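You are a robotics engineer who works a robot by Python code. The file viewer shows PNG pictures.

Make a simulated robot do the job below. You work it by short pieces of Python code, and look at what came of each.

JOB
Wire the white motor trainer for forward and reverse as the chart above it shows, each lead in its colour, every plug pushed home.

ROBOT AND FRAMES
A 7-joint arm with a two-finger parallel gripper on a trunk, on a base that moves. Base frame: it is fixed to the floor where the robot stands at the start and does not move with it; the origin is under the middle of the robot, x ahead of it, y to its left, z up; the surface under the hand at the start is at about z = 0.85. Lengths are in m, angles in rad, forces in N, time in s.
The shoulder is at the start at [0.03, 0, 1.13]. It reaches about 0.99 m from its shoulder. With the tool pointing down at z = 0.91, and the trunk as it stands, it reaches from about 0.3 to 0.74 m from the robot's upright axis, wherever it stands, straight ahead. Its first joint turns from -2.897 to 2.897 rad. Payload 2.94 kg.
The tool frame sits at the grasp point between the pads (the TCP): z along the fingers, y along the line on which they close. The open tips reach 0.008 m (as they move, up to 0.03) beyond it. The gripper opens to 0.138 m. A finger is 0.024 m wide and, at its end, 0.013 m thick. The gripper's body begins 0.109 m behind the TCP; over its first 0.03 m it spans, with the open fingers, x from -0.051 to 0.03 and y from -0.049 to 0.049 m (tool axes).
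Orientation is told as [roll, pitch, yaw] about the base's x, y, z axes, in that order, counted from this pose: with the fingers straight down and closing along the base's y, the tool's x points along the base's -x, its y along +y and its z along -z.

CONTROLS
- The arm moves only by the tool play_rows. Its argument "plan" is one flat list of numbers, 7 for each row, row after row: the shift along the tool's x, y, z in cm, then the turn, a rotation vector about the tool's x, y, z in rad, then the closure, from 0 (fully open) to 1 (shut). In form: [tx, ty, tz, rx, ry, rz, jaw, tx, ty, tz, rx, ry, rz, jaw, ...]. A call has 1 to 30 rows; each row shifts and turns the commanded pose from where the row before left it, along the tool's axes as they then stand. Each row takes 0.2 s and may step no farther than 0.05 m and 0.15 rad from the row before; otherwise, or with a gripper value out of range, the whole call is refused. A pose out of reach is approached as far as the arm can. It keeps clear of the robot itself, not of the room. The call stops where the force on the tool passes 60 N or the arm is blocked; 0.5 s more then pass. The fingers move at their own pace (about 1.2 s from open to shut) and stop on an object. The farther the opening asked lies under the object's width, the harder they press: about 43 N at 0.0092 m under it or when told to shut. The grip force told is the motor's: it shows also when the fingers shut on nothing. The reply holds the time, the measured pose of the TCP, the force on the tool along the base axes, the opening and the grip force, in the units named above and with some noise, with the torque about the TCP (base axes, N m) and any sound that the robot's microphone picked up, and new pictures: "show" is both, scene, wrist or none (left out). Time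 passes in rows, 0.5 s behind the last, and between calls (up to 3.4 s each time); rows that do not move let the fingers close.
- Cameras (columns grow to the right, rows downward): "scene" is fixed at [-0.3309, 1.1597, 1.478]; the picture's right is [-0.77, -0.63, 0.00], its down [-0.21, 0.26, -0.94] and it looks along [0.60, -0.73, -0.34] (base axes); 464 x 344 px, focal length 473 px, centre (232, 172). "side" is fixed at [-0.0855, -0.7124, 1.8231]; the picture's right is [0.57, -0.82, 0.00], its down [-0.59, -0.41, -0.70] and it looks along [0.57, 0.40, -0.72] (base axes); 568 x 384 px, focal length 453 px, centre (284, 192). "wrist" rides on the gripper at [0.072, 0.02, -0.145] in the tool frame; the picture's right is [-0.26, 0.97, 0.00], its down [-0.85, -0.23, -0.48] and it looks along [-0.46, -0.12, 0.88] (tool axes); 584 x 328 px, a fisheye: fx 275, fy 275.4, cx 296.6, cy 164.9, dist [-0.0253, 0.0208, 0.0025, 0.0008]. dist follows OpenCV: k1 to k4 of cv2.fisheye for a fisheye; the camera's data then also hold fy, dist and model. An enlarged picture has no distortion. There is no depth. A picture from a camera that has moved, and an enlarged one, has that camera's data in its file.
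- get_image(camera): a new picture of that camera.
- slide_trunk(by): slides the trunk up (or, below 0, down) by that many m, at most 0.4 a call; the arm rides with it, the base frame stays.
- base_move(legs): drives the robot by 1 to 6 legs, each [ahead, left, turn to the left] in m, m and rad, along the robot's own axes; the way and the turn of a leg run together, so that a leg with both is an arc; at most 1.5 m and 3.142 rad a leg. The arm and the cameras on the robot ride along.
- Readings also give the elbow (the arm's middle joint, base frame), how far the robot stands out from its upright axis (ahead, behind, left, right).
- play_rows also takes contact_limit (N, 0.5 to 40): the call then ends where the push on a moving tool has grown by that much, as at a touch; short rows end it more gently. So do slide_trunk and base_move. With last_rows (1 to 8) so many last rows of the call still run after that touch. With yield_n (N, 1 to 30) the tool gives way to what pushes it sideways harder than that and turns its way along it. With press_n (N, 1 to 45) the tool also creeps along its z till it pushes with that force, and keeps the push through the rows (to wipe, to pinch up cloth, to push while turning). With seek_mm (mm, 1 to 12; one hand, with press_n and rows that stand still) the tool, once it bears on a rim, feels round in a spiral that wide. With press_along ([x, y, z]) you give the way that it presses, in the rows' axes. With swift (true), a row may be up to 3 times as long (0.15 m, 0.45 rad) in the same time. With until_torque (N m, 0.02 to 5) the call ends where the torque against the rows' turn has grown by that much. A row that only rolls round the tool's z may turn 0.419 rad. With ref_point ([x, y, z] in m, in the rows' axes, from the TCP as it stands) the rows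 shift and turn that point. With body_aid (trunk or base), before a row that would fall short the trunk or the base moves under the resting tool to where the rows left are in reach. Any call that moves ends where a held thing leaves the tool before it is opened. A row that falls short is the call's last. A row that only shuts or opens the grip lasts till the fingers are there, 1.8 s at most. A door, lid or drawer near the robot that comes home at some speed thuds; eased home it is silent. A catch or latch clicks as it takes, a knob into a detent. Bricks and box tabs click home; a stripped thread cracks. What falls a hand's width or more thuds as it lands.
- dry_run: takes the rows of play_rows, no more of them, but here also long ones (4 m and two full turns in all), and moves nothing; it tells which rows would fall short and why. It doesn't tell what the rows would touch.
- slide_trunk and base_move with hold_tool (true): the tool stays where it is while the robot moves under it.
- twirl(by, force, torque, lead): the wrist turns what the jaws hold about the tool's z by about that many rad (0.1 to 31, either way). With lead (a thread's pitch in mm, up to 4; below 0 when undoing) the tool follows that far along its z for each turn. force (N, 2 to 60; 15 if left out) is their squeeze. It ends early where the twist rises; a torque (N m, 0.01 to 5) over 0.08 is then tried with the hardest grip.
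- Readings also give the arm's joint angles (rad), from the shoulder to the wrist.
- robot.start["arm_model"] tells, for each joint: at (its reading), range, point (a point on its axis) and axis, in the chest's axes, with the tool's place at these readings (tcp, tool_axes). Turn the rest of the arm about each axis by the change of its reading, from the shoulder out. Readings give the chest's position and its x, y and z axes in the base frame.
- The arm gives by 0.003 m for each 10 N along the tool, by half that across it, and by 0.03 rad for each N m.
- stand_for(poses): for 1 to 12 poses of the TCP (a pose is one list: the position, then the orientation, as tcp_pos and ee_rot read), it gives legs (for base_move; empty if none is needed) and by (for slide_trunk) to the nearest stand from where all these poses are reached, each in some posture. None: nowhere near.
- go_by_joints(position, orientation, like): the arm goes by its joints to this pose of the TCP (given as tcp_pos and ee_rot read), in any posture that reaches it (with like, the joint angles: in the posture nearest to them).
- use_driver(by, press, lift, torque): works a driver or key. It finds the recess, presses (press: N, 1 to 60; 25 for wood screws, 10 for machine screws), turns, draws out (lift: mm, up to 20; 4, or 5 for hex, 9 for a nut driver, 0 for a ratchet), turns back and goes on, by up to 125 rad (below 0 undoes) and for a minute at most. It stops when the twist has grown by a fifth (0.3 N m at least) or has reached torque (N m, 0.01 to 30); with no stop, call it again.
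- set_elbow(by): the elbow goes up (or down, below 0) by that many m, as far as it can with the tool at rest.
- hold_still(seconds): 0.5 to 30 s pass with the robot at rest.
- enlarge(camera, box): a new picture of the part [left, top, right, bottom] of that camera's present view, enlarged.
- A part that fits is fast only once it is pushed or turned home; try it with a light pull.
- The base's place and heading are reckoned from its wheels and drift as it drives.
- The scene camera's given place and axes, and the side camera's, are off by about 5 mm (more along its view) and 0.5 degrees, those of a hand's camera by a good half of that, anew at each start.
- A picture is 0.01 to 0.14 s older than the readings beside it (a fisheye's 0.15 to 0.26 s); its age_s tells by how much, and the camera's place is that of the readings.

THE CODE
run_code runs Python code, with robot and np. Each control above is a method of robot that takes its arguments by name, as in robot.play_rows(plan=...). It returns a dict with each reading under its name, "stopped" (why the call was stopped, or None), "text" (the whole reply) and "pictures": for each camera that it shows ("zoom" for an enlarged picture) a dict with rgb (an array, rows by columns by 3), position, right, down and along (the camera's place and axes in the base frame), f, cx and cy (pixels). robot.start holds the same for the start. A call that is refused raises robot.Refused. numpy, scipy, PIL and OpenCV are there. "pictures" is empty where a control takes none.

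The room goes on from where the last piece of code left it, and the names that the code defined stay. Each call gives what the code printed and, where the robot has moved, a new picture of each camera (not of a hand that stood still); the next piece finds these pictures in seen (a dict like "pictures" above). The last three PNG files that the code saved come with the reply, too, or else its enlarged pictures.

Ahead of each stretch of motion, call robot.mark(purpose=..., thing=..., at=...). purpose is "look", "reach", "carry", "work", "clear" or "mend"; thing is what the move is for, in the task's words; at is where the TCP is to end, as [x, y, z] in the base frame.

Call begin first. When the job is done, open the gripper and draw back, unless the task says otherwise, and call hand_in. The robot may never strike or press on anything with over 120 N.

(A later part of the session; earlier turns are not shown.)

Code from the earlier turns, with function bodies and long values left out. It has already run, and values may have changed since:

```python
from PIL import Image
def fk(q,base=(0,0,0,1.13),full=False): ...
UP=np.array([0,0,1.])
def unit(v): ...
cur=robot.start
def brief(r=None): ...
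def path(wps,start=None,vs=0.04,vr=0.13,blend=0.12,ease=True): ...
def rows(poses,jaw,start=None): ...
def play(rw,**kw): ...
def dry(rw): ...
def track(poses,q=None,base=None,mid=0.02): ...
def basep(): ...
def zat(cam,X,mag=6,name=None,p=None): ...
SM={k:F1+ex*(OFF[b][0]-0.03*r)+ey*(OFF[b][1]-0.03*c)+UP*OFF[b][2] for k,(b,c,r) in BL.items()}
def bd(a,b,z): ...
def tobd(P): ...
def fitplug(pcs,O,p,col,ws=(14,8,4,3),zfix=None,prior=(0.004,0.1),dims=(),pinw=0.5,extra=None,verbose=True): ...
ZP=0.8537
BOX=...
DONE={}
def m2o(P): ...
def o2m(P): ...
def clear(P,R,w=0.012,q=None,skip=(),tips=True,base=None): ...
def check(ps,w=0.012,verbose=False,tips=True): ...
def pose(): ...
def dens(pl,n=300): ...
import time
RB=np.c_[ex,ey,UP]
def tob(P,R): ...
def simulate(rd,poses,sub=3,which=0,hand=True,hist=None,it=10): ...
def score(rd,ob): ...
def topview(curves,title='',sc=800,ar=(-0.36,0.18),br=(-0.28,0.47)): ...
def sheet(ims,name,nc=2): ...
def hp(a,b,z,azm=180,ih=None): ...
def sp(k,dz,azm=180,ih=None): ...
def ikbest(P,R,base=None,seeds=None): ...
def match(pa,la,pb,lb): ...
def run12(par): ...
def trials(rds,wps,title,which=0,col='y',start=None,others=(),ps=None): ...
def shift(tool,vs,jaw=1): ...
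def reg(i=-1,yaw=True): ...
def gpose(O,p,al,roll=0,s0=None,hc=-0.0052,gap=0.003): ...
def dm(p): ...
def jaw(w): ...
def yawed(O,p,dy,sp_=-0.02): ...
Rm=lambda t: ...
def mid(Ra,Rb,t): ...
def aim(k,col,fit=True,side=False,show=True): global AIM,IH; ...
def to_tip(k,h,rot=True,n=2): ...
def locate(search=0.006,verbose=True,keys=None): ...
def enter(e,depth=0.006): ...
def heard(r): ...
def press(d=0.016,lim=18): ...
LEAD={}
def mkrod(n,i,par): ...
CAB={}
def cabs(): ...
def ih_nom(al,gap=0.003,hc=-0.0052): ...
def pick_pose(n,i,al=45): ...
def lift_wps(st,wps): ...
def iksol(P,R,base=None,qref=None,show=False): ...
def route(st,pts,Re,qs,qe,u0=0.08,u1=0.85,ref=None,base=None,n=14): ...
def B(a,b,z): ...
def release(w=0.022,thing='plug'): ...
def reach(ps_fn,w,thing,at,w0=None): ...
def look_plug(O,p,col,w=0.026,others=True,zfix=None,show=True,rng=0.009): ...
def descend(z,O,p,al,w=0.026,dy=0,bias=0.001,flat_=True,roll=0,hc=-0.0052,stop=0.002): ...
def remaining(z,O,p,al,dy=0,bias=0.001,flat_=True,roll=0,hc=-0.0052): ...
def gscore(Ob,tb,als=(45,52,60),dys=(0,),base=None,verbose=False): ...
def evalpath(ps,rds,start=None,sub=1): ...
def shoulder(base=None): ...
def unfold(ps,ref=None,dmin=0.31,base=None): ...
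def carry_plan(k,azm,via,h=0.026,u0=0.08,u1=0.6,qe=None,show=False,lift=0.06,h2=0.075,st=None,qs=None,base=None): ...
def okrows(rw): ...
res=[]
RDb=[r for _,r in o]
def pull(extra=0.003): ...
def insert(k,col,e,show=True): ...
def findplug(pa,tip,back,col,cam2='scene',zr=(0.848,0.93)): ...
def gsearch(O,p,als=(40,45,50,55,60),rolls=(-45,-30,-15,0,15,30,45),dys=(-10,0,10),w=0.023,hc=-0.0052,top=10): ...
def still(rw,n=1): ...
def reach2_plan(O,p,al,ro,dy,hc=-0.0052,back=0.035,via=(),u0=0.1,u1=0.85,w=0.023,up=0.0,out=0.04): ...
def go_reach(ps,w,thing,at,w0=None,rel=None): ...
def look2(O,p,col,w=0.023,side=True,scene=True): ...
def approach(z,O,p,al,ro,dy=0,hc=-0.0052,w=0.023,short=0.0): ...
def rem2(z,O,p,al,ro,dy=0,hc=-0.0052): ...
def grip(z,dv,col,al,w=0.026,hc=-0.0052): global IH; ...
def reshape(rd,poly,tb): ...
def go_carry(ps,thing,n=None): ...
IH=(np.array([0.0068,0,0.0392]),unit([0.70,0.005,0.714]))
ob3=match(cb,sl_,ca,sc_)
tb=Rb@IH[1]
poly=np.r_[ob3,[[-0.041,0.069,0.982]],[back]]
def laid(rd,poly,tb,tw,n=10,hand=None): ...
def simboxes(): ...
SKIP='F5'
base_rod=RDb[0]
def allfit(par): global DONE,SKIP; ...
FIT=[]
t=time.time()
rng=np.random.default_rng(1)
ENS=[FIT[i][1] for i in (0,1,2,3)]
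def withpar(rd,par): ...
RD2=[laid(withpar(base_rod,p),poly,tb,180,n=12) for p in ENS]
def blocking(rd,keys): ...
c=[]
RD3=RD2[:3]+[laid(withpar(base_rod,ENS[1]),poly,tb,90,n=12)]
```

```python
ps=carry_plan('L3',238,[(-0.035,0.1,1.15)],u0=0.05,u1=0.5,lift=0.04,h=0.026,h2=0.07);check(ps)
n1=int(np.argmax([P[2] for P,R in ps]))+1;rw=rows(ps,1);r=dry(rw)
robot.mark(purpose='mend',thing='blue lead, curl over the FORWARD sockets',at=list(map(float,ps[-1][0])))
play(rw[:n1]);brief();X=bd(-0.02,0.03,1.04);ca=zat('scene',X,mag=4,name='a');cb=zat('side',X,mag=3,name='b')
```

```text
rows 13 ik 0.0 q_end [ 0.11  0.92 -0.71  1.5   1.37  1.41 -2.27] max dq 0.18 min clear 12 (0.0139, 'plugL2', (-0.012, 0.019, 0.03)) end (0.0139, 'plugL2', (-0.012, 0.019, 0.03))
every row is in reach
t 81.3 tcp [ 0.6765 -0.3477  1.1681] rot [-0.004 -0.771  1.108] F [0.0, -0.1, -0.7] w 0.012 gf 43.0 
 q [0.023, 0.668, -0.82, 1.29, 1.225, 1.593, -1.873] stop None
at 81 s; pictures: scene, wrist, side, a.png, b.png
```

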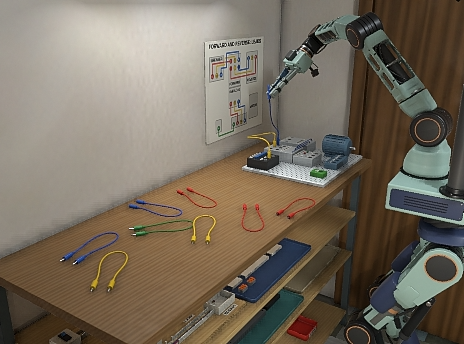

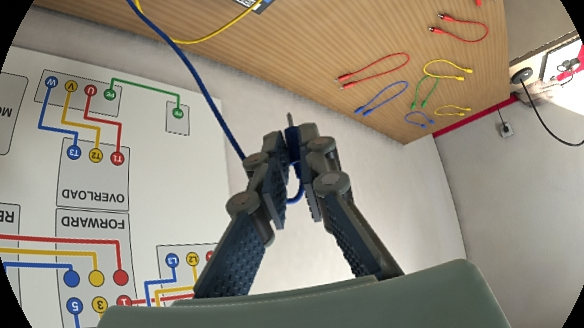

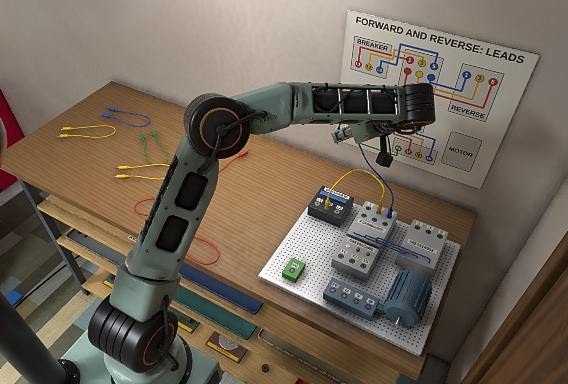

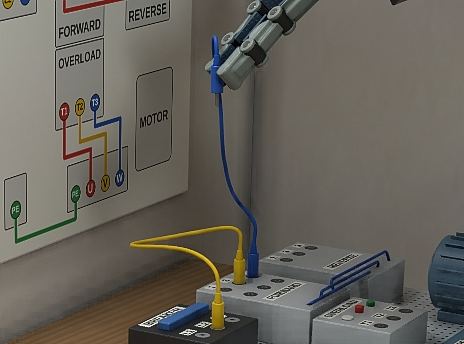

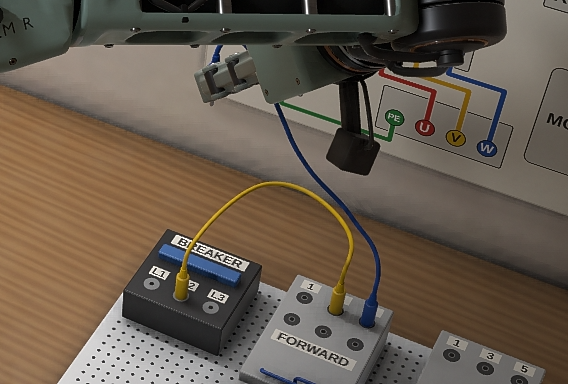

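```python
robot.mark(purpose='carry',thing='blue lead, second plug to L3',at=list(map(float,ps[-1][0])))
play(still(rw[n1:]));brief()
def held(z,col,ih,depth=0.0015,tilt=0.04,others=(),ws=(8,4,3,2),verbose=False):
    P,R=z['tool'];O=P+R@ih[0];p=R@ih[1];v=unit(O-z['position']);O0=O.copy();p0=p.copy()
    for q in [z,*others]: q['occ']=(P,R,0.012)
    for w in ws:
        k=1 if (others and w<=4) else 0.1
        exf=lambda O2,p2:[(O2-O0)@v/(depth*k)*0.15]*80+[(p2-p0)@v/(tilt*k)*0.15]*80+[(O2-P)@R[:,1]/0.0006*0.1]*40+[p2@R[:,1]/0.02*0.1]*40
        O,p=fitplug([z,*others] if w<=4 else [z],O,p,col,ws=(w,),prior=(0.005,0.3),pinw=1.0,extra=exf,verbose=verbose and w==ws[-1])
    return O,p
e=aim('L3','b');X=bd(-0.0,0.03,0.96);ca=zat('scene',X,mag=5);cb=zat('side',X,mag=4);Image.fromarray(np.hstack([ca['rgb'],cb['rgb'][:344]])).save('c.png')
```

```text
t 83.0 tcp [ 0.6676 -0.377   0.9571] rot [-0.012 -0.777  1.122] F [-0.4, 0.5, 0.3] w 0.012 gf 42.8 
 q [0.108, 0.934, -0.721, 1.492, 1.391, 1.421, -2.286] stop None
sockets 6 L3 G1 F1 L1 G3 G5 adj [ 0.0003 -0.0001 -0.0018  0.0015 -0.001  -0.0014] rms px 0.17
plug [ 0.6788 -0.3583  0.9231] [-0.0104 -0.0172 -0.9998] n [138, 40] med 0.08 {}
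IH (array([0.0067, 0.0001, 0.0391]), array([0.7153, 0.0107, 0.6988])) tip-socket mm [-1.  -2.1  9.5] axis [-0.012 -0.016 -1.   ]
at 83 s; pictures: scene, wrist, side, a.png, b.png, c.png
```

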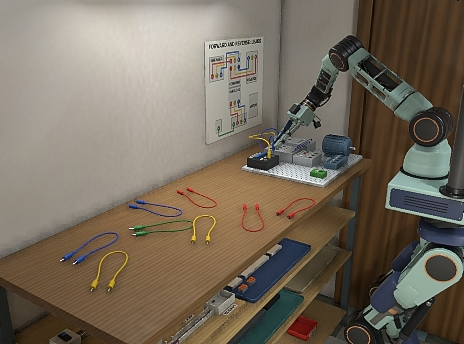

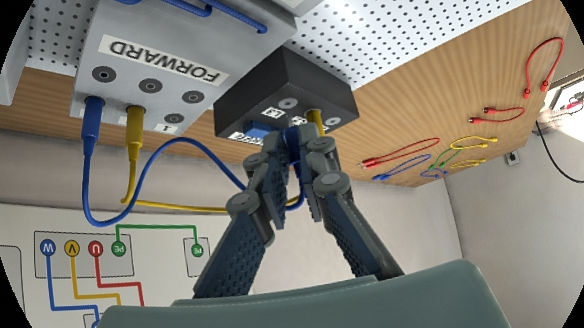

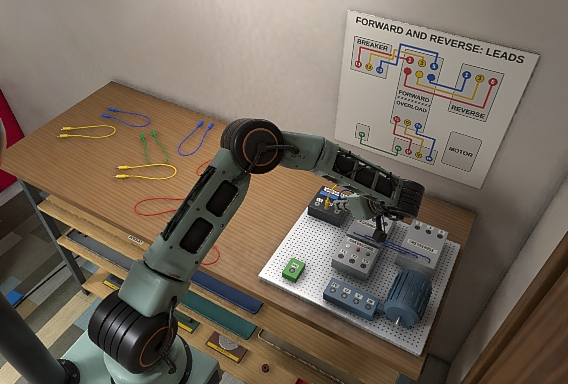

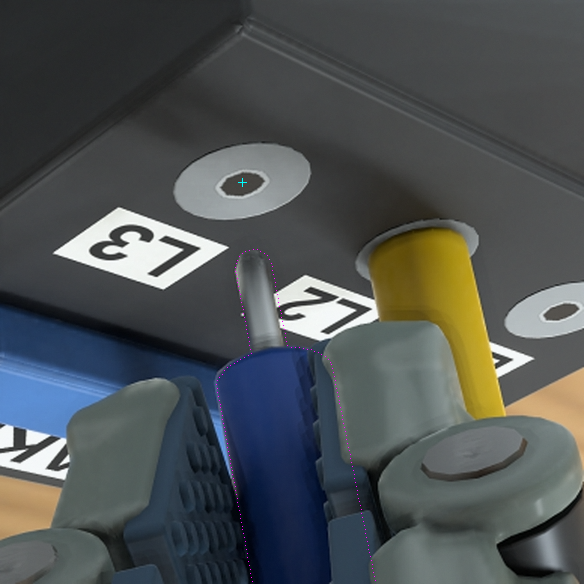

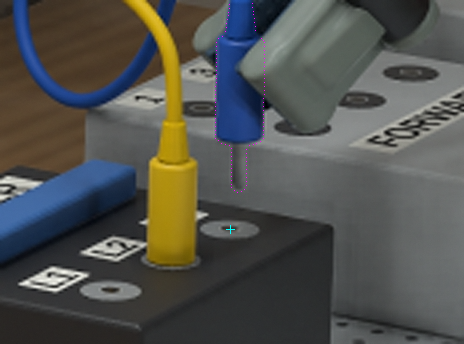

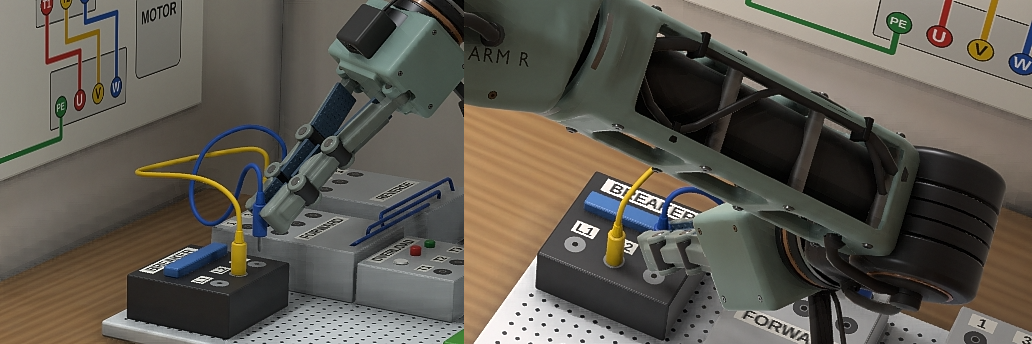

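```python
def enter(e,depth=0.006):
    tool=AIM[0];n=int(np.ceil((e[2]+depth)/0.0025));dz=-(e[2]+depth)/n
    r=play(still(shift(tool,[(-e[0],-e[1],dz*0.3),(0,0,dz*0.7)]+[(0,0,dz)]*(n-1))),contact_limit=8);brief();return r
def insert(k,col,e,show=True):
    r=enter(e);e=aim(k,col,fit=False,show=False)
    if r['stopped'] or e[2]>-0.0018 or r['ft_force'][2]>5.5: aim(k,col,fit=False);print('NOT IN');return False
    r=press(0.0138+min(e[2],-0.003)+0.0062)
    if heard(r): pull()
    e=aim(k,col,fit=False,show=show)
    ok=bool(heard(r)) and e[2]<-0.0135
    if ok: DONE[k]=col
    print('HOME' if ok else 'CHECK');return ok
def centre(k,col,thing):
    robot.mark(purpose='work',thing=thing,at=list(map(float,pose()[0]-UP*(AIM[3][2]+0.014))))
    play(still(to_tip(k,0.003,n=1)));brief();return aim(k,col)
e=centre('L3','b','blue lead, second plug into L3')
if np.hypot(e[0],e[1])<0.002: insert('L3','b',e)
```

```text
t 83.6 tcp [ 0.6687 -0.3744  0.9513] rot [-0.011 -0.796  1.119] F [-0.4, 0.4, 0.0] w 0.012 gf 42.3 
 q [0.119, 0.942, -0.705, 1.499, 1.407, 1.422, -2.306] stop None
sockets 6 L3 G1 F1 L1 G3 G5 adj [ 0.0008 -0.0007 -0.0005 -0.0013 -0.0014 -0.0007] rms px 0.1
plug [ 0.6787 -0.3562  0.9181] [-0.0103 -0.0131 -0.9999] n [139, 40] med 0.05 {}
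IH (array([0.0068, 0.0001, 0.0392]), array([0.7259, 0.0115, 0.6877])) tip-socket mm [-1.   0.1  4.5] axis [-0.012 -0.012 -1.   ]
t 85.3 tcp [ 0.6686 -0.3742  0.9438] rot [-0.015 -0.798  1.121] F [0.0, -2.3, 2.9] w 0.012 gf 42.7 
 q [0.124, 0.956, -0.695, 1.499, 1.414, 1.41, -2.318] stop None
sockets 6 L3 G1 F1 L1 G3 G5 adj [ 0.0001 -0.0003  0.0008 -0.0005 -0.0011 -0.0001] rms px 0.11
IH (array([0.0068, 0.0001, 0.0392]), array([0.7259, 0.0115, 0.6877])) tip-socket mm [-0.2  0.  -3.6] axis [-0.01  -0.013 -1.   ]
t 87.2 tcp [ 0.667  -0.3745  0.9335] rot [-0.024 -0.807  1.125] F [0.0, -1.1, 15.8] w 0.012 gf 42.4 
 q [0.134, 0.974, -0.679, 1.503, 1.431, 1.401, -2.344] stop None
['heard: snap']
pull 0.0101 [2.69, -0.43, -1.25] []
sockets 4 G1 F1 G3 G5 adj [ 0.0012 -0.0001  0.0012  0.0008  0.0003 -0.0003] rms px 0.04
IH (array([0.0068, 0.0001, 0.0392]), array([0.7259, 0.0115, 0.6877])) tip-socket mm [ -0.2  -0.  -14.1] axis [-0.01  -0.017 -1.   ]
HOME
at 88 s; pictures: scene, wrist, side, a.png, b.png
```

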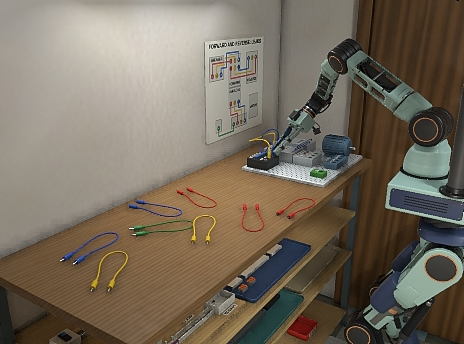

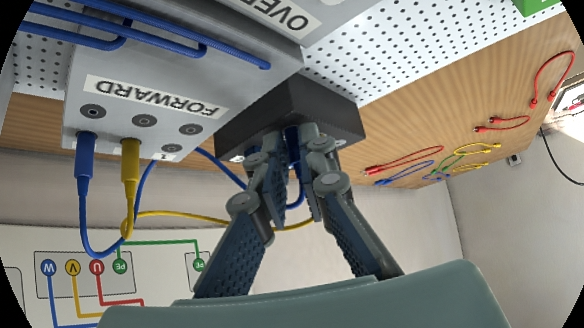

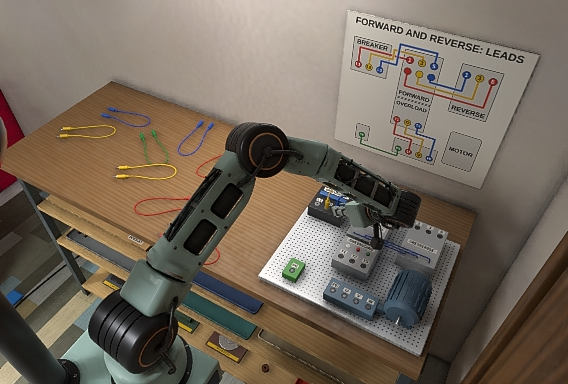

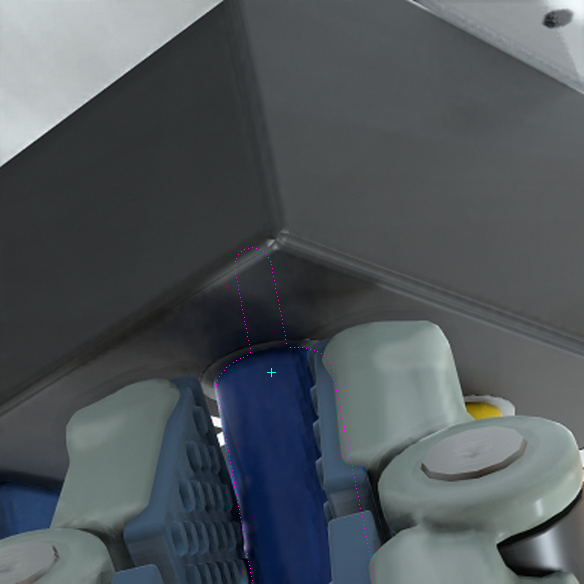

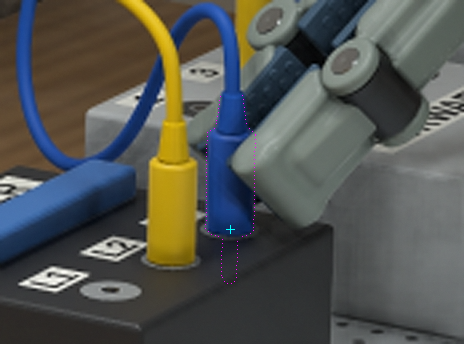

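```python
def reach1_plan(n,i,al=45,via=(),u0=0.1,u1=0.9,out=0.045,st=None,qs=None,base=None,qe=None,verbose=False):
    Pg,Rg=pick_pose(n,i,al);st=st or pose();qs=np.array(cur['joint angles']) if qs is None else qs
    qe=iksol(Pg,Rg,show=True,qref=qs,base=base) if qe is None else qe;Ppre=Pg+UP*0.035-Rg[:,2]*0.01
    w=route(st,([st[0]-st[1][:,2]*out+UP*0.008] if out else [])+[B(*v) for v in via]+[Ppre+UP*0.045-Rg[:,2]*0.02,Ppre],Rg,qs,qe,u0,u1,n=24,base=base)
    ps=path(unfold(w,base=base),blend=0.06,start=st);check(ps[1:],0.026,verbose=verbose);return ps,Pg,Rg
reg(-2,yaw=False);ps,Pg,Rg=reach1_plan('rA',1,via=[(-0.15,0.12,1.0)]);r=dry(rows(ps,jaw(0.026))[:30])
if 'every row' in r['text']:
    go_reach(ps,0.026,'red lead, first plug',Pg,w0=0.022,rel='blue lead, second plug');z,O1,p1=look_plug(*LEAD['rA'][1],'r')
    X=bd(0.01,0.03,0.94);ca=zat('scene',X,mag=6,name='b');cb=zat('side',X,mag=4.5,name='c')
```

```text
M2O 0.003 [-0.0007  0.0027  0.0015]
    2.71 [-0.25  0.58 -0.09  2.4   1.66  0.81  0.23]
    4.38 [0.67 0.88 0.92 2.4  1.26 0.13 0.39]
    7.57 [ 0.07  0.6   0.25  2.4  -1.53 -0.63 -2.93]
    9.42 [ 0.75  0.97  1.01  2.4  -2.86 -0.04 -1.81]
rows 25 ik 0.0 q_end [-0.75  0.54 -0.66  2.42  1.61  1.07  0.4 ] max dq 0.16 min clear 0 (0.016, 'plugL3', (0.0, -0.013, 0.03)) end (0.0407, 'table', (-0.012, 0.013, 0.03))
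every row is in reach
t 94.8 tcp [ 0.3662 -0.0279  0.9251] rot [-0.011  0.788 -1.538] F [-0.3, 0.0, 1.1] w 0.0256 gf 0.2 
 q [-0.744, 0.534, -0.66, 2.416, 1.595, 1.072, 0.415] stop None
plug [0.3647 0.0125 0.8553] [-0.0333  0.9994 -0.0027] n [181] med 0.19 {}
seen-map mm [-1.4  1.7  1.6] az 86.4 el -0.2 fk-cam tool mm [ 0.3  0.5 -1.8]
at 95 s; pictures: scene, wrist, side, a.png, b.png, c.png
```

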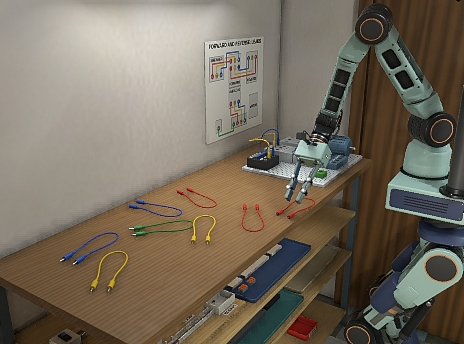

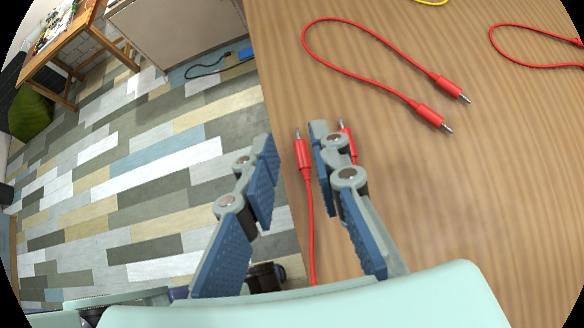

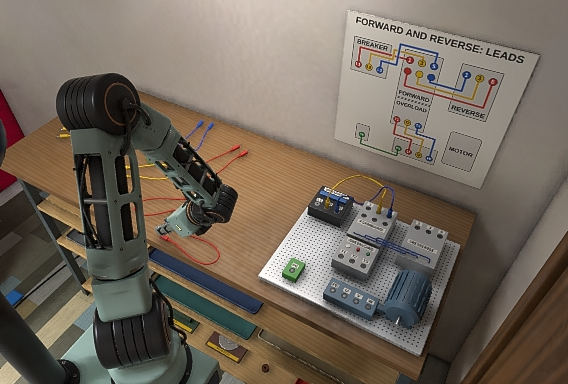

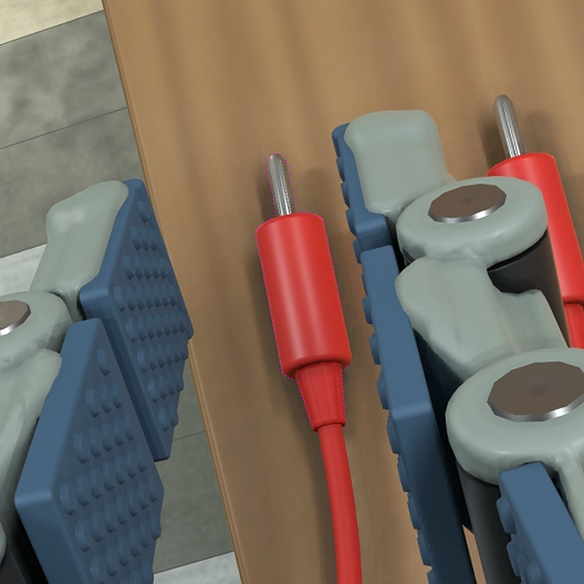

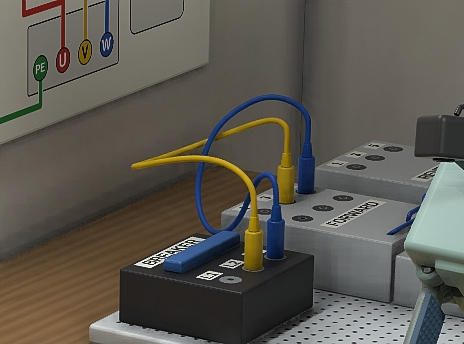

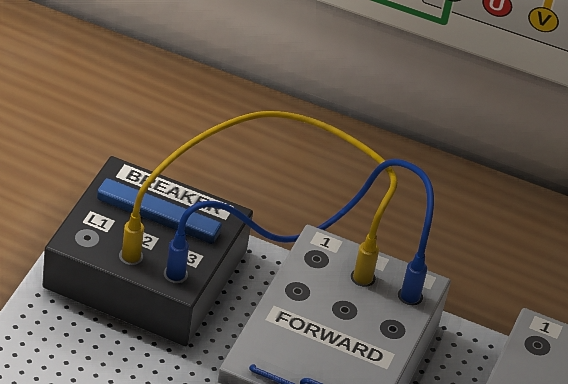

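```python
def descend(z,O,p,al,w=0.026,dy=0,bias=0.001,flat_=True,roll=0,hc=-0.0052,stop=0.0015):
    st=z['tool'];O=O-unit(O-z['position'])*bias;p=unit(p*[1,1,0]) if flat_ else p
    O_,p_=yawed(O,p,dy);Pg,Rg=gpose(O_,p_,al,roll,hc=hc);Pg=Pg+UP*stop
    r=play(still(rows([(st[0]+(Pg-st[0])*[0.5,0.5,0.35],mid(st[1],Rg,0.6)),(st[0]+(Pg-st[0])*[0.95,0.95,0.8],Rg),(Pg,Rg)],jaw(w),st)));brief()
def take(z,O1,p1,col,al=45):
    descend(z,O1,p1,al);z,O1,p1=look_plug(O1,p1,col);dv=remaining(z,O1,p1,al)
    if np.abs(dv[:2]).max()<0.004 and -0.005<dv[2]<0.002: grip(z,dv*[1,1,0.85],col,al);return True
    print('not gripped');return False
CAB['y1']=(match(cb,[(137,212),(145,185),(170,155),(210,127),(260,114),(310,121),(355,142),(385,165),(394,183),(386,205),(375,235)],ca,[(254,215),(252,195),(238,172),(205,158),(170,159),(140,166),(133,166),(160,157),(200,143),(240,128),(275,120),(286,128),(287,150)]),'y')
CAB['b1']=(match(cb,[(180,232),(190,212),(213,204),(238,213),(262,232),(290,239),(320,226),(350,200),(375,173),(397,161),(420,170),(431,198),(427,230),(421,257)],ca,[(276,205),(275,182),(266,174),(252,190),(240,215),(225,232),(210,229),(200,205),(200,170),(212,135),(240,107),(270,97),(298,105),(307,125),(307,143)]),'b');print(CAB['y1'][0].round(3),CAB['b1'][0].round(3))
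take(z,O1,p1,'r')
```

```text
[[-0.047  0.101  0.938]
 [-0.04   0.1    0.955]
 [-0.019  0.095  0.964]
 [ 0.019  0.085  0.961]
 [ 0.061  0.068  0.945]
 [ 0.078  0.041  0.937]
 [ 0.074  0.009  0.938]
 [ 0.057 -0.016  0.945]
 [ 0.035 -0.028  0.955]
 [ 0.009 -0.032  0.962]
 [ 0.001 -0.031  0.943]] [[-0.048  0.072  0.936]
 [-0.044  0.069  0.951]
 [-0.032  0.059  0.952]
 [-0.017  0.048  0.937]
 [ 0.004  0.037  0.907]
 [ 0.015  0.022  0.897]
 [ 0.039  0.012  0.893]
 [ 0.053 -0.     0.91 ]
 [ 0.055 -0.011  0.938]
 [ 0.037 -0.026  0.97 ]
 [ 0.039 -0.04   0.968]
 [ 0.017 -0.054  0.971]
 [ 0.003 -0.059  0.96 ]
 [ 0.    -0.06   0.941]]
t 95.9 tcp [ 0.3638 -0.0181  0.8817] rot [ 0.006  0.788 -1.521] F [0.3, -0.3, 0.3] w 0.0256 gf 0.0 
 q [-0.731, 0.677, -0.602, 2.41, 1.751, 1.105, 0.278] stop None
plug [0.3635 0.0136 0.8553] [-0.0326  0.9995 -0.0018] n [222] med 0.28 {}
seen-map mm [-1.   1.2  0. ] az 86.4 el -0.1 fk-cam tool mm [ 2.4 -1.7 -2.4]
remaining mm [ 1.1 -1.  -1.8] rot [-0.004  0.003 -0.007]
t 97.0 tcp [ 0.3639 -0.0211  0.8802] rot [ 0.009  0.787 -1.528] F [-0.1, -0.5, -0.7] w 0.012 gf 40.0 
 q [-0.728, 0.681, -0.602, 2.409, 1.751, 1.107, 0.274] stop None
plug [0.3648 0.0126 0.856 ] [-0.0259  0.9997  0.0004] n [125] med 0.04 {}
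IH (array([0.0058, 0.0002, 0.04  ]), array([0.7057, 0.013 , 0.7084])) nominal (array([0.0058, 0.    , 0.0399]), array([0.7071, 0.    , 0.7071]))
at 97 s; pictures: scene, wrist, side, a.png
```

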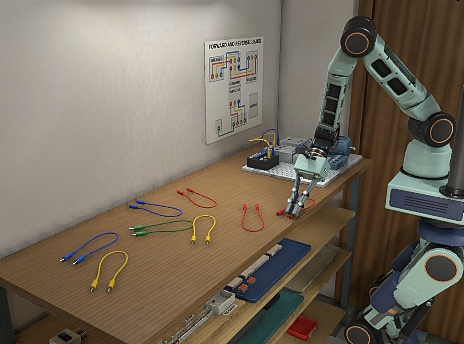

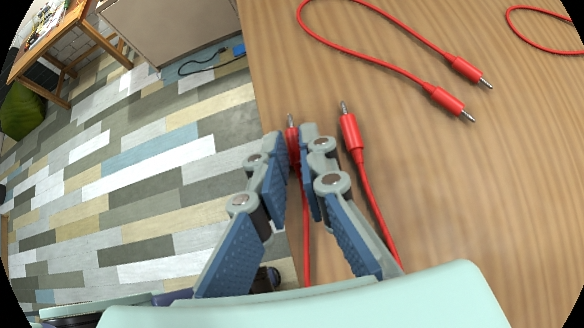

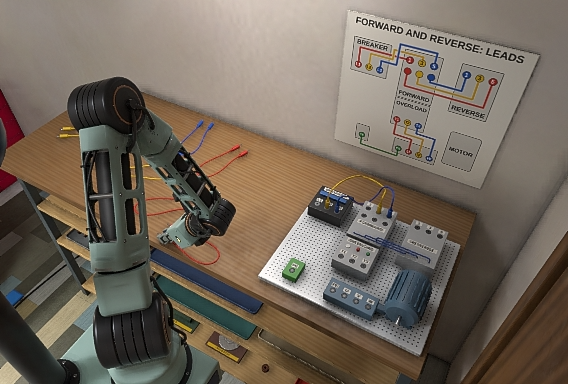

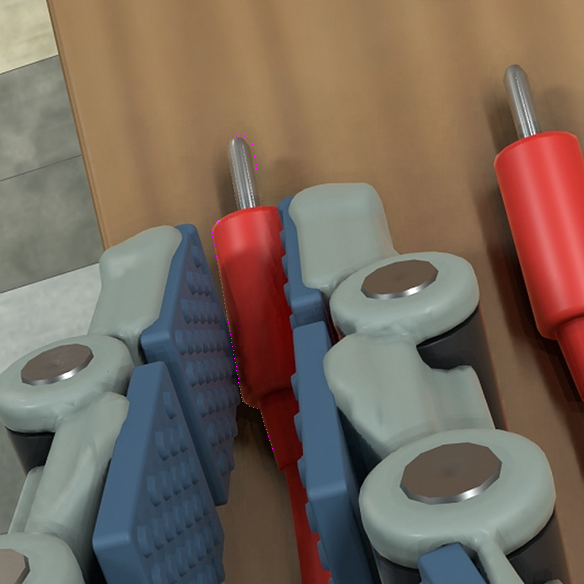

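```python
SKIP=None;USECAB=True
def simboxes():
    b=[(x[:4]+(0.5,x[5]) if n!='table' else x[:4]+(0.5,ZP-0.006)) for n,x in BOX.items() if n not in('rwall','btn')]
    for k in DONE:
        c=tobd(SM[k])
        if k!=SKIP: b.append((c[0]-0.005,c[0]+0.005,c[1]-0.005,c[1]+0.005,0.5,c[2]+0.04))
    if USECAB:
        for c,_ in CAB.values():
            for x in dens(c,30):
                if x[2]>0.93: b.append((x[0]-0.004,x[0]+0.004,x[1]-0.004,x[1]+0.004,x[2]-0.006,x[2]))
    return np.array(b)
def quickgrasp(Ob,tb,base=None):
    O=bd(*Ob);p=RB@tb;best=(-9,);sh=shoulder(base)
    for al in(45,52,60):
        for ro in((0,) if tb[2]>-0.15 else (0,-30,30)):
            P,R=gpose(m2o(O),dm(p),al,ro);c=clear(P,R,0.023,skip=('board','table'));c2=clear(P,R,0.023);wd=np.linalg.norm(P-R[:,2]*0.272-sh)
            s=min(c[0],0.015)+min(0,c2[0]+0.001)*2-0.0004*(al-45)-0.00003*abs(ro)-max(0,wd-0.695)
            if s>best[0]: best=(float(s),al,ro,P,R)
    return best
def full(rds,k1,az1,via1,k2,az2,via2,col,u1=0.6,h2=0.06,st=None,qs=None,base=None,second=True):
    global IH
    st=st or pose();ps=carry_plan(k1,az1,via1,u1=u1,h2=h2,st=st,qs=qs,base=base);cs=cabs();out=[];IH0=IH
    print(k1,az1,via1,'rows',len(ps))
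    for rd in rds:
        r=rd.copy();r.dt=0.2;simulate(r,[st]+ps+[sp(k1,0,az1)]*4,sub=1,it=9);O,t=r.free();g=quickgrasp(O,t,base);cs.append((r.nodes(),col,2));out.append(r.copy())
        s=f'   free {O.round(3)} az {np.degrees(np.arctan2(t[1],t[0])):.0f} el {np.degrees(np.arcsin(t[2])):.0f} grasp {g[0]:.4f} {g[1:3]}'
        if second:
            IH=ih_nom(g[1]);b=ikbest(g[3],g[4],base)
            if b:
                p2=carry_plan(k2,az2,via2,u0=0.1,u1=0.6,lift=0.05,st=g[3:5],qs=b[2],base=base);simulate(r,[g[3:5]]+p2+[sp(k2,0,az2)]*4,sub=1,it=9,which=1);cs.append((r.nodes(),'m',1))
                s+=f' zmax {r.nodes()[:,2].max():.3f} '+str({k:v for k,v in blocking(r,[k for k in SM if k not in DONE and k not in(k1,k2)]).items() if v<22})
            IH=IH0
        print(s)
    return ps,out,topview(cs,f'{k1} {az1} {via1}')
rds=[mkrod('rA',1,p) for p in ENS[:3]];t=time.time()
c=[full(rds,'F1',185,[(-0.26,0.17,1.14),(-0.23,0.08,1.10),(-0.07,0.01,1.02)],'L1',175,[(-0.06,0.14,1.1)],'r'),
full(rds,'F1',185,[(-0.26,0.14,1.15),(-0.24,0.08,1.08),(-0.07,0.01,1.0)],'L1',175,[(-0.06,0.14,1.1)],'r'),
full(rds,'L1',180,[(-0.18,0.33,1.05),(-0.09,0.2,1.0)],'F1',180,[(-0.02,0.1,1.1)],'r',u1=0.8),
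full(rds,'L1',180,[(-0.18,0.33,1.05),(-0.09,0.2,1.0)],'F1',165,[(0.03,0.15,1.08),(0.04,0.03,1.07)],'r',u1=0.8)]
sheet([x[2] for x in c],'a');print(time.time()-t)
```

```text
F1 185 [(-0.26, 0.17, 1.14), (-0.23, 0.08, 1.1), (-0.07, 0.01, 1.02)] rows 29
   free [-0.172  0.056  0.867] az 166 el -7 grasp -0.0034 (45, 0) zmax 0.979 {}
   free [-0.172  0.131  0.867] az 136 el -5 grasp 0.0122 (52, 0) zmax 0.995 {}
   free [-0.185  0.078  0.867] az 160 el -8 grasp 0.0145 (45, 0) zmax 0.980 {}
F1 185 [(-0.26, 0.14, 1.15), (-0.24, 0.08, 1.08), (-0.07, 0.01, 1.0)] rows 29
   free [-0.161  0.055  0.867] az 166 el -4 grasp -0.0071 (52, 0) zmax 0.981 {}
   free [-0.197  0.092  0.867] az 158 el -4 grasp 0.0122 (52, 0) zmax 0.993 {}
   free [-0.19   0.072  0.867] az 164 el -7 grasp 0.0129 (45, 0) zmax 0.980 {}
L1 180 [(-0.18, 0.33, 1.05), (-0.09, 0.2, 1.0)] rows 23
   free [-0.135  0.229  0.853] az 150 el -6 grasp 0.0122 (52, 0) zmax 0.968 {}
   free [-0.161  0.286  0.853] az 135 el -3 grasp 0.0150 (45, 0) zmax 0.967 {}
   free [-0.162  0.286  0.853] az 129 el -6 grasp 0.0150 (45, 0) zmax 0.965 {}
L1 180 [(-0.18, 0.33, 1.05), (-0.09, 0.2, 1.0)] rows 23
   free [-0.135  0.229  0.853] az 150 el -6 grasp 0.0122 (52, 0) zmax 0.966 {}
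   free [-0.161  0.286  0.853] az 135 el -3 grasp 0.0150 (45, 0) zmax 0.966 {}
   free [-0.162  0.286  0.853] az 129 el -6 grasp 0.0150 (45, 0) zmax 0.963 {}
19.842365264892578
at 97 s; pictures: a.png
```

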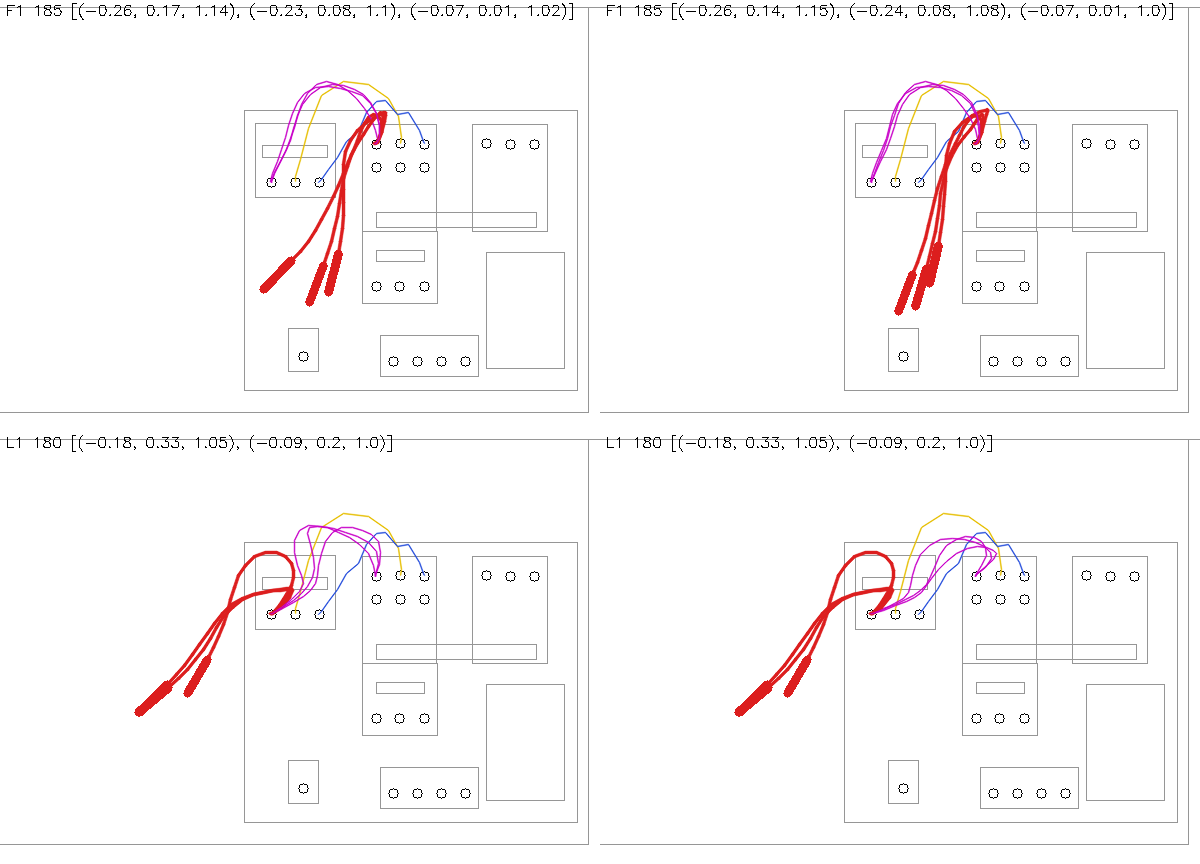

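```python
ps,RDr,im=full(rds,'F1',183,[(-0.26,0.19,1.15),(-0.245,0.115,1.12),(-0.2,0.085,1.06),(-0.06,0.015,1.01)],'L1',175,[(-0.06,0.14,1.1)],'r',second=False);check(ps[2:])
zz=[tobd(o2m(P+R@IH[0])) for P,R in ps];n1=int(np.argmin([abs(z[1]-0.125) for z in zz]))+1;print(n1,zz[n1-1])
st0=pose()
if go_carry(ps,'red lead, first plug to FORWARD 1',n1):
    X=bd(-0.18,0.12,0.98);ca=zat('scene',X,mag=3.5,name='a');cb=zat('side',X,mag=3,name='b')
```

```text
F1 183 [(-0.26, 0.19, 1.15), (-0.245, 0.115, 1.12), (-0.2, 0.085, 1.06), (-0.06, 0.015, 1.01)] rows 29
   free [-0.153  0.06   0.867] az 163 el -4 grasp -0.0025 (52, 0)
   free [-0.187  0.107  0.867] az 151 el -5 grasp 0.0122 (52, 0)
   free [-0.194  0.082  0.867] az 161 el -9 grasp 0.0150 (45, 0)
rows 27 ik 0.0001 q_end [-2.2  -0.69 -2.5   1.88 -0.21 -0.02 -0.38] max dq 0.37 min clear 26 (0.0049, 'plugF3', (0.0, -0.019, 0.03)) end (0.0049, 'plugF3', (0.0, -0.019, 0.03))
19 [-0.2453  0.1294  1.1224]
t 101.3 tcp [ 0.4573 -0.323   1.1595] rot [ 0.143 -0.707  0.037] F [-0.5, 0.5, 0.5] w 0.012 gf 42.4 
 q [-0.422, -0.532, -0.597, 2.393, -0.131, 0.51, -0.089] stop None
at 102 s; pictures: scene, wrist, side, a.png, b.png
```

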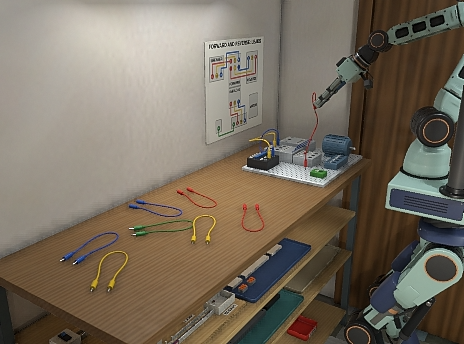

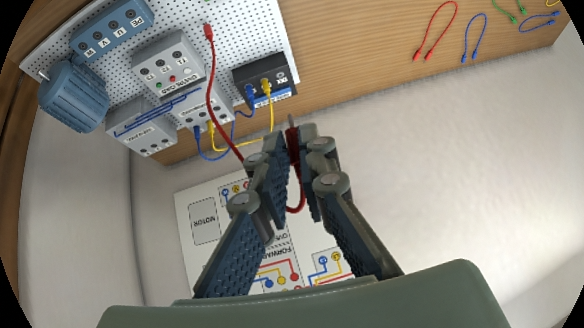

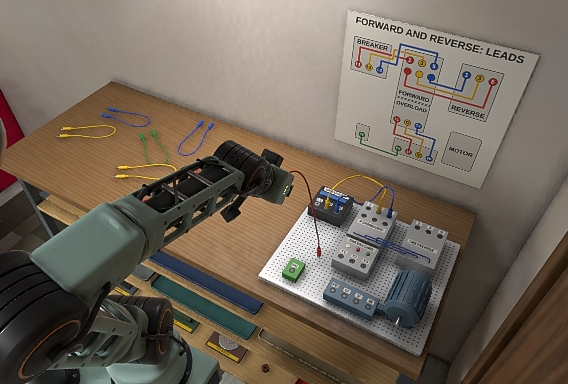

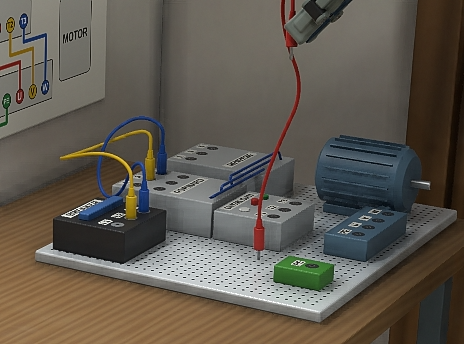

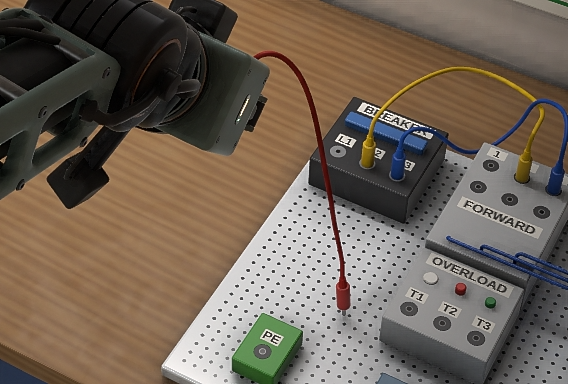

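```python
ob4=match(cb,[(257,57),(272,54),(290,63),(305,85),(318,125),(327,165),(335,215),(341,255),(343,277),(344,322)],ca,[(290,0),(286,25),(292,55),(298,80),(295,105),(283,135),(268,170),(261,200),(259,218),(258,260)]);print(ob4.round(3))
RDn=[]
for rd in rds:
    r=rd.copy();r.dt=0.2;simulate(r,[st0]+ps[:n1]+[ps[n1-1]]*4,sub=1,it=9);print(r.nodes()[[3,10,-1]].round(3).tolist());RDn.append(r)
Q,E=track(ps[n1:],mid=0);print(Q.round(2))
```

```text
[[-0.233  0.12   1.171]
 [-0.228  0.111  1.171]
 [-0.224  0.099  1.167]
 [-0.219  0.088  1.151]
 [-0.218  0.076  1.115]
 [-0.223  0.065  1.083]
 [-0.212  0.06   1.018]
 [-0.19   0.06   0.945]
 [-0.186  0.058  0.913]
 [-0.188  0.052  0.86 ]]
[[-0.216, 0.104, 1.168], [-0.17, 0.083, 1.071], [-0.203, 0.097, 0.868]]
[[-0.219, 0.101, 1.167], [-0.197, 0.075, 1.061], [-0.216, 0.132, 0.862]]
[[-0.215, 0.104, 1.171], [-0.169, 0.078, 1.075], [-0.204, 0.104, 0.872]]
[[-0.45 -0.48 -0.66  2.43 -0.17  0.4  -0.16]
 [-0.57 -0.4  -0.83  2.42 -0.14  0.29 -0.25]
 [-0.84 -0.33 -1.13  2.39 -0.07  0.2  -0.36]
 [-1.21 -0.31 -1.52  2.32 -0.03  0.14 -0.44]
 [-1.54 -0.35 -1.85  2.23 -0.05  0.11 -0.45]
 [-1.78 -0.41 -2.09  2.13 -0.08  0.09 -0.44]
 [-1.96 -0.49 -2.26  2.03 -0.11  0.07 -0.43]
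 [-2.09 -0.57 -2.38  1.95 -0.14  0.05 -0.43]
 [-2.18 -0.65 -2.47  1.88 -0.15  0.02 -0.43]
 [-2.2  -0.69 -2.5   1.88 -0.16 -0.02 -0.44]]
at 102 s; pictures: none, as the robot has not moved
```

```python
st=pose();Pb,Rb=tob(*st);back=Pb+Rb@(IH[0]-IH[1]*0.036)
pl4=np.r_[[back],ob4[:-1]];RDn=[laid(r,pl4,unit(ob4[-1]-ob4[-2]),0,n=6) for r in RDn]
def azpath(k,seq,azf,h=0.026,h2=0.06):
    w=[hp(a,b,z,azm) for a,b,z,azm in seq]+[sp(k,h2,azf),sp(k,h,azf)];w=path(w,vs=0.02,vr=0.06);return path(unfold(w,IH[0]),blend=0.03)
c=[]
for seq in ([(-0.24,0.17,1.135,200),(-0.2,0.15,1.07,210),(-0.07,0.04,1.0,200)],[(-0.235,0.16,1.13,200),(-0.16,0.12,1.07,210),(-0.05,0.03,1.01,200)],[(-0.22,0.16,1.125,205),(-0.13,0.13,1.07,215),(-0.04,0.03,1.02,200)],[(-0.24,0.15,1.135,205),(-0.21,0.1,1.07,215),(-0.07,0.01,1.0,205)]):
    p_=azpath('F1',seq,183);check(p_);o=evalpath(p_+[sp('F1',0,183)],RDn);c.append((p_,o,topview(cabs()+[(r.nodes(),'r',2) for _,r in o],str(len(c)))))
    print([round(float(s),4) for s,_ in o],[(r.free()[0][:2].round(3).tolist(),int(np.degrees(np.arctan2(*r.free()[1][1::-1])))) for _,r in o])
sheet([x[2] for x in c],'a')
```

```text
rows 13 ik 0.0001 q_end [-2.2  -0.69 -2.5   1.88 -0.17 -0.02 -0.43] max dq 0.27 min clear 12 (0.0049, 'plugF3', (0.0, -0.019, 0.03)) end (0.0049, 'plugF3', (0.0, -0.019, 0.03))
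[0.0061, 0.009, 0.0084] [([-0.182, 0.127], 154), ([-0.19, 0.094], 177), ([-0.172, 0.118], 161)]
rows 13 ik 0.0001 q_end [-2.2  -0.69 -2.5   1.88 -0.18 -0.02 -0.41] max dq 0.26 min clear 12 (0.0049, 'plugF3', (0.0, -0.019, 0.03)) end (0.0049, 'plugF3', (0.0, -0.019, 0.03))
[0.0043, 0.0072, 0.009] [([-0.176, 0.108], 160), ([-0.183, 0.073], -175), ([-0.167, 0.105], 167)]
rows 14 ik 0.0001 q_end [-2.2  -0.69 -2.5   1.88 -0.18 -0.02 -0.41] max dq 0.25 min clear 13 (0.0049, 'plugF3', (0.0, -0.019, 0.03)) end (0.0049, 'plugF3', (0.0, -0.019, 0.03))
[0.009, 0.0048, 0.0003] [([-0.165, 0.094], 167), ([-0.176, 0.065], -175), ([-0.16, 0.09], 171)]
rows 15 ik 0.0001 q_end [-2.2  -0.69 -2.5   1.88 -0.23 -0.02 -0.36] max dq 0.22 min clear 14 (0.0049, 'plugF3', (0.0, -0.019, 0.03)) end (0.0049, 'plugF3', (0.0, -0.019, 0.03))
[0.0045, 0.009, 0.009] [([-0.184, 0.111], 152), ([-0.19, 0.087], 177), ([-0.171, 0.102], 152)]
at 102 s; pictures: a.png
```

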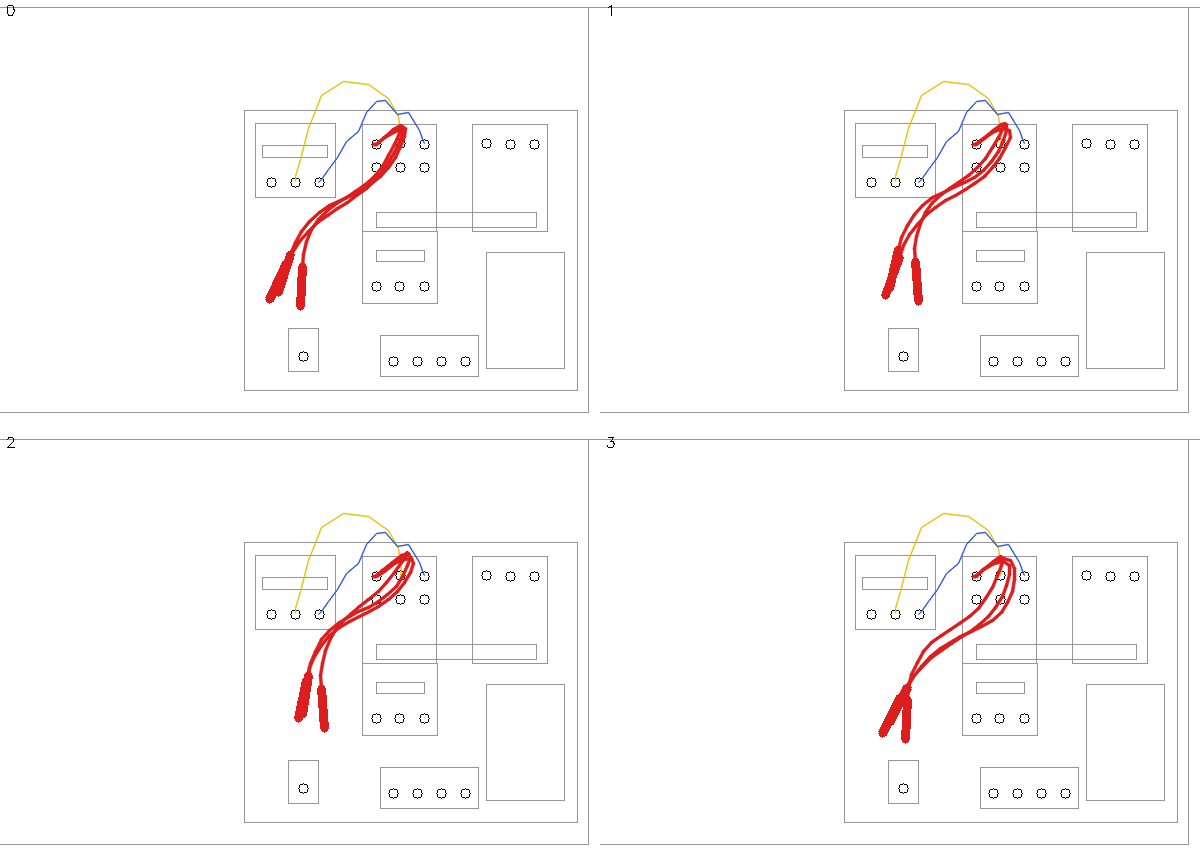

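```python
c=[]
for k,azf,seq in (('F1',183,[(-0.25,0.2,1.14,215),(-0.24,0.16,1.08,240),(-0.17,0.0,1.04,240),(-0.05,-0.01,1.02,205)]),
 ('F1',183,[(-0.24,0.2,1.14,220),(-0.2,0.12,1.09,260),(-0.08,0.0,1.06,250),(-0.02,0.0,1.02,205)]),
 ('F1',183,[(-0.24,0.22,1.135,200),(-0.22,0.1,1.09,220),(-0.14,-0.05,1.06,220),(-0.03,-0.02,1.02,195)]),
 ('L1',175,[(-0.24,0.17,1.13,190),(-0.14,0.16,1.07,185)]),
 ('L1',160,[(-0.25,0.16,1.12,180),(-0.14,0.18,1.06,160)]),
 ('L1',140,[(-0.25,0.15,1.12,180),(-0.13,0.17,1.06,150)])):
    p_=azpath(k,seq,azf);check(p_);o=evalpath(p_+[sp(k,0,azf)],RDn);c.append((p_,o,topview(cabs()+[(r.nodes(),'r',2) for _,r in o],str(len(c)))))
    print([round(float(s),4) for s,_ in o],[(r.free()[0][:2].round(3).tolist(),int(np.degrees(np.arctan2(*r.free()[1][1::-1])))) for _,r in o])
sheet([x[2] for x in c],'a')
```

```text
rows 22 ik 0.0001 q_end [-2.2  -0.68 -2.5   1.88 -0.35 -0.02 -0.24] max dq 0.22 min clear 21 (0.0049, 'plugF3', (0.0, -0.019, 0.03)) end (0.0049, 'plugF3', (0.0, -0.019, 0.03))
[-0.0068, 0.0019, -0.002] [([-0.12, 0.133], 132), ([-0.146, 0.12], 146), ([-0.121, 0.184], 121)]
rows 25 ik 0.0001 q_end [-2.21 -0.68 -2.5   1.88 -0.39 -0.02 -0.2 ] max dq 0.22 min clear 24 (0.0049, 'plugF3', (0.0, -0.019, 0.03)) end (0.0049, 'plugF3', (0.0, -0.019, 0.03))
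[-0.021, -0.0089, -0.0054] [([-0.107, 0.16], 115), ([-0.134, 0.122], 140), ([-0.122, 0.153], 128)]
rows 17 ik 0.0001 q_end [-2.2  -0.69 -2.5   1.88 -0.34 -0.02 -0.25] max dq 0.25 min clear 16 (0.0049, 'plugF3', (0.0, -0.019, 0.03)) end (0.0049, 'plugF3', (0.0, -0.019, 0.03))
[0.0031, 0.0038, 0.0042] [([-0.141, 0.11], 144), ([-0.161, 0.077], 161), ([-0.14, 0.111], 136)]
rows 10 ik 0.0066 q_end [-2.52 -0.52 -2.54  2.19  0.67 -0.37 -0.83] max dq 1.01 min clear 9 (0.0054, 'plugL2', (0.0, -0.019, 0.03)) end (0.0054, 'plugL2', (0.0, -0.019, 0.03))
[0.0047, 0.0032, 0.0016] [([-0.155, 0.183], 106), ([-0.186, 0.071], 179), ([-0.167, 0.123], 143)]
rows 10 ik 0.0001 q_end [ 0.5   0.55  0.64  2.15 -2.03  0.6   2.18] max dq 0.5 min clear 9 (0.0081, 'plugL2', (0.0, -0.019, 0.03)) end (0.0081, 'plugL2', (0.0, -0.019, 0.03))
[-0.017, -0.0119, 0.0026] [([-0.197, 0.059], 154), ([-0.185, 0.051], 171), ([-0.19, 0.063], 160)]
rows 10 ik 0.0001 q_end [ 0.37  0.66  0.68  1.99 -1.68  0.93  2.18] max dq 0.52 min clear 9 (0.0112, 'plugL2', (-0.012, -0.019, 0.03)) end (0.0112, 'plugL2', (-0.012, -0.019, 0.03))
[-0.0245, -0.0299, -0.0072] [([-0.197, 0.052], 150), ([-0.185, 0.05], 159), ([-0.189, 0.06], 149)]
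at 102 s; pictures: a.png
```

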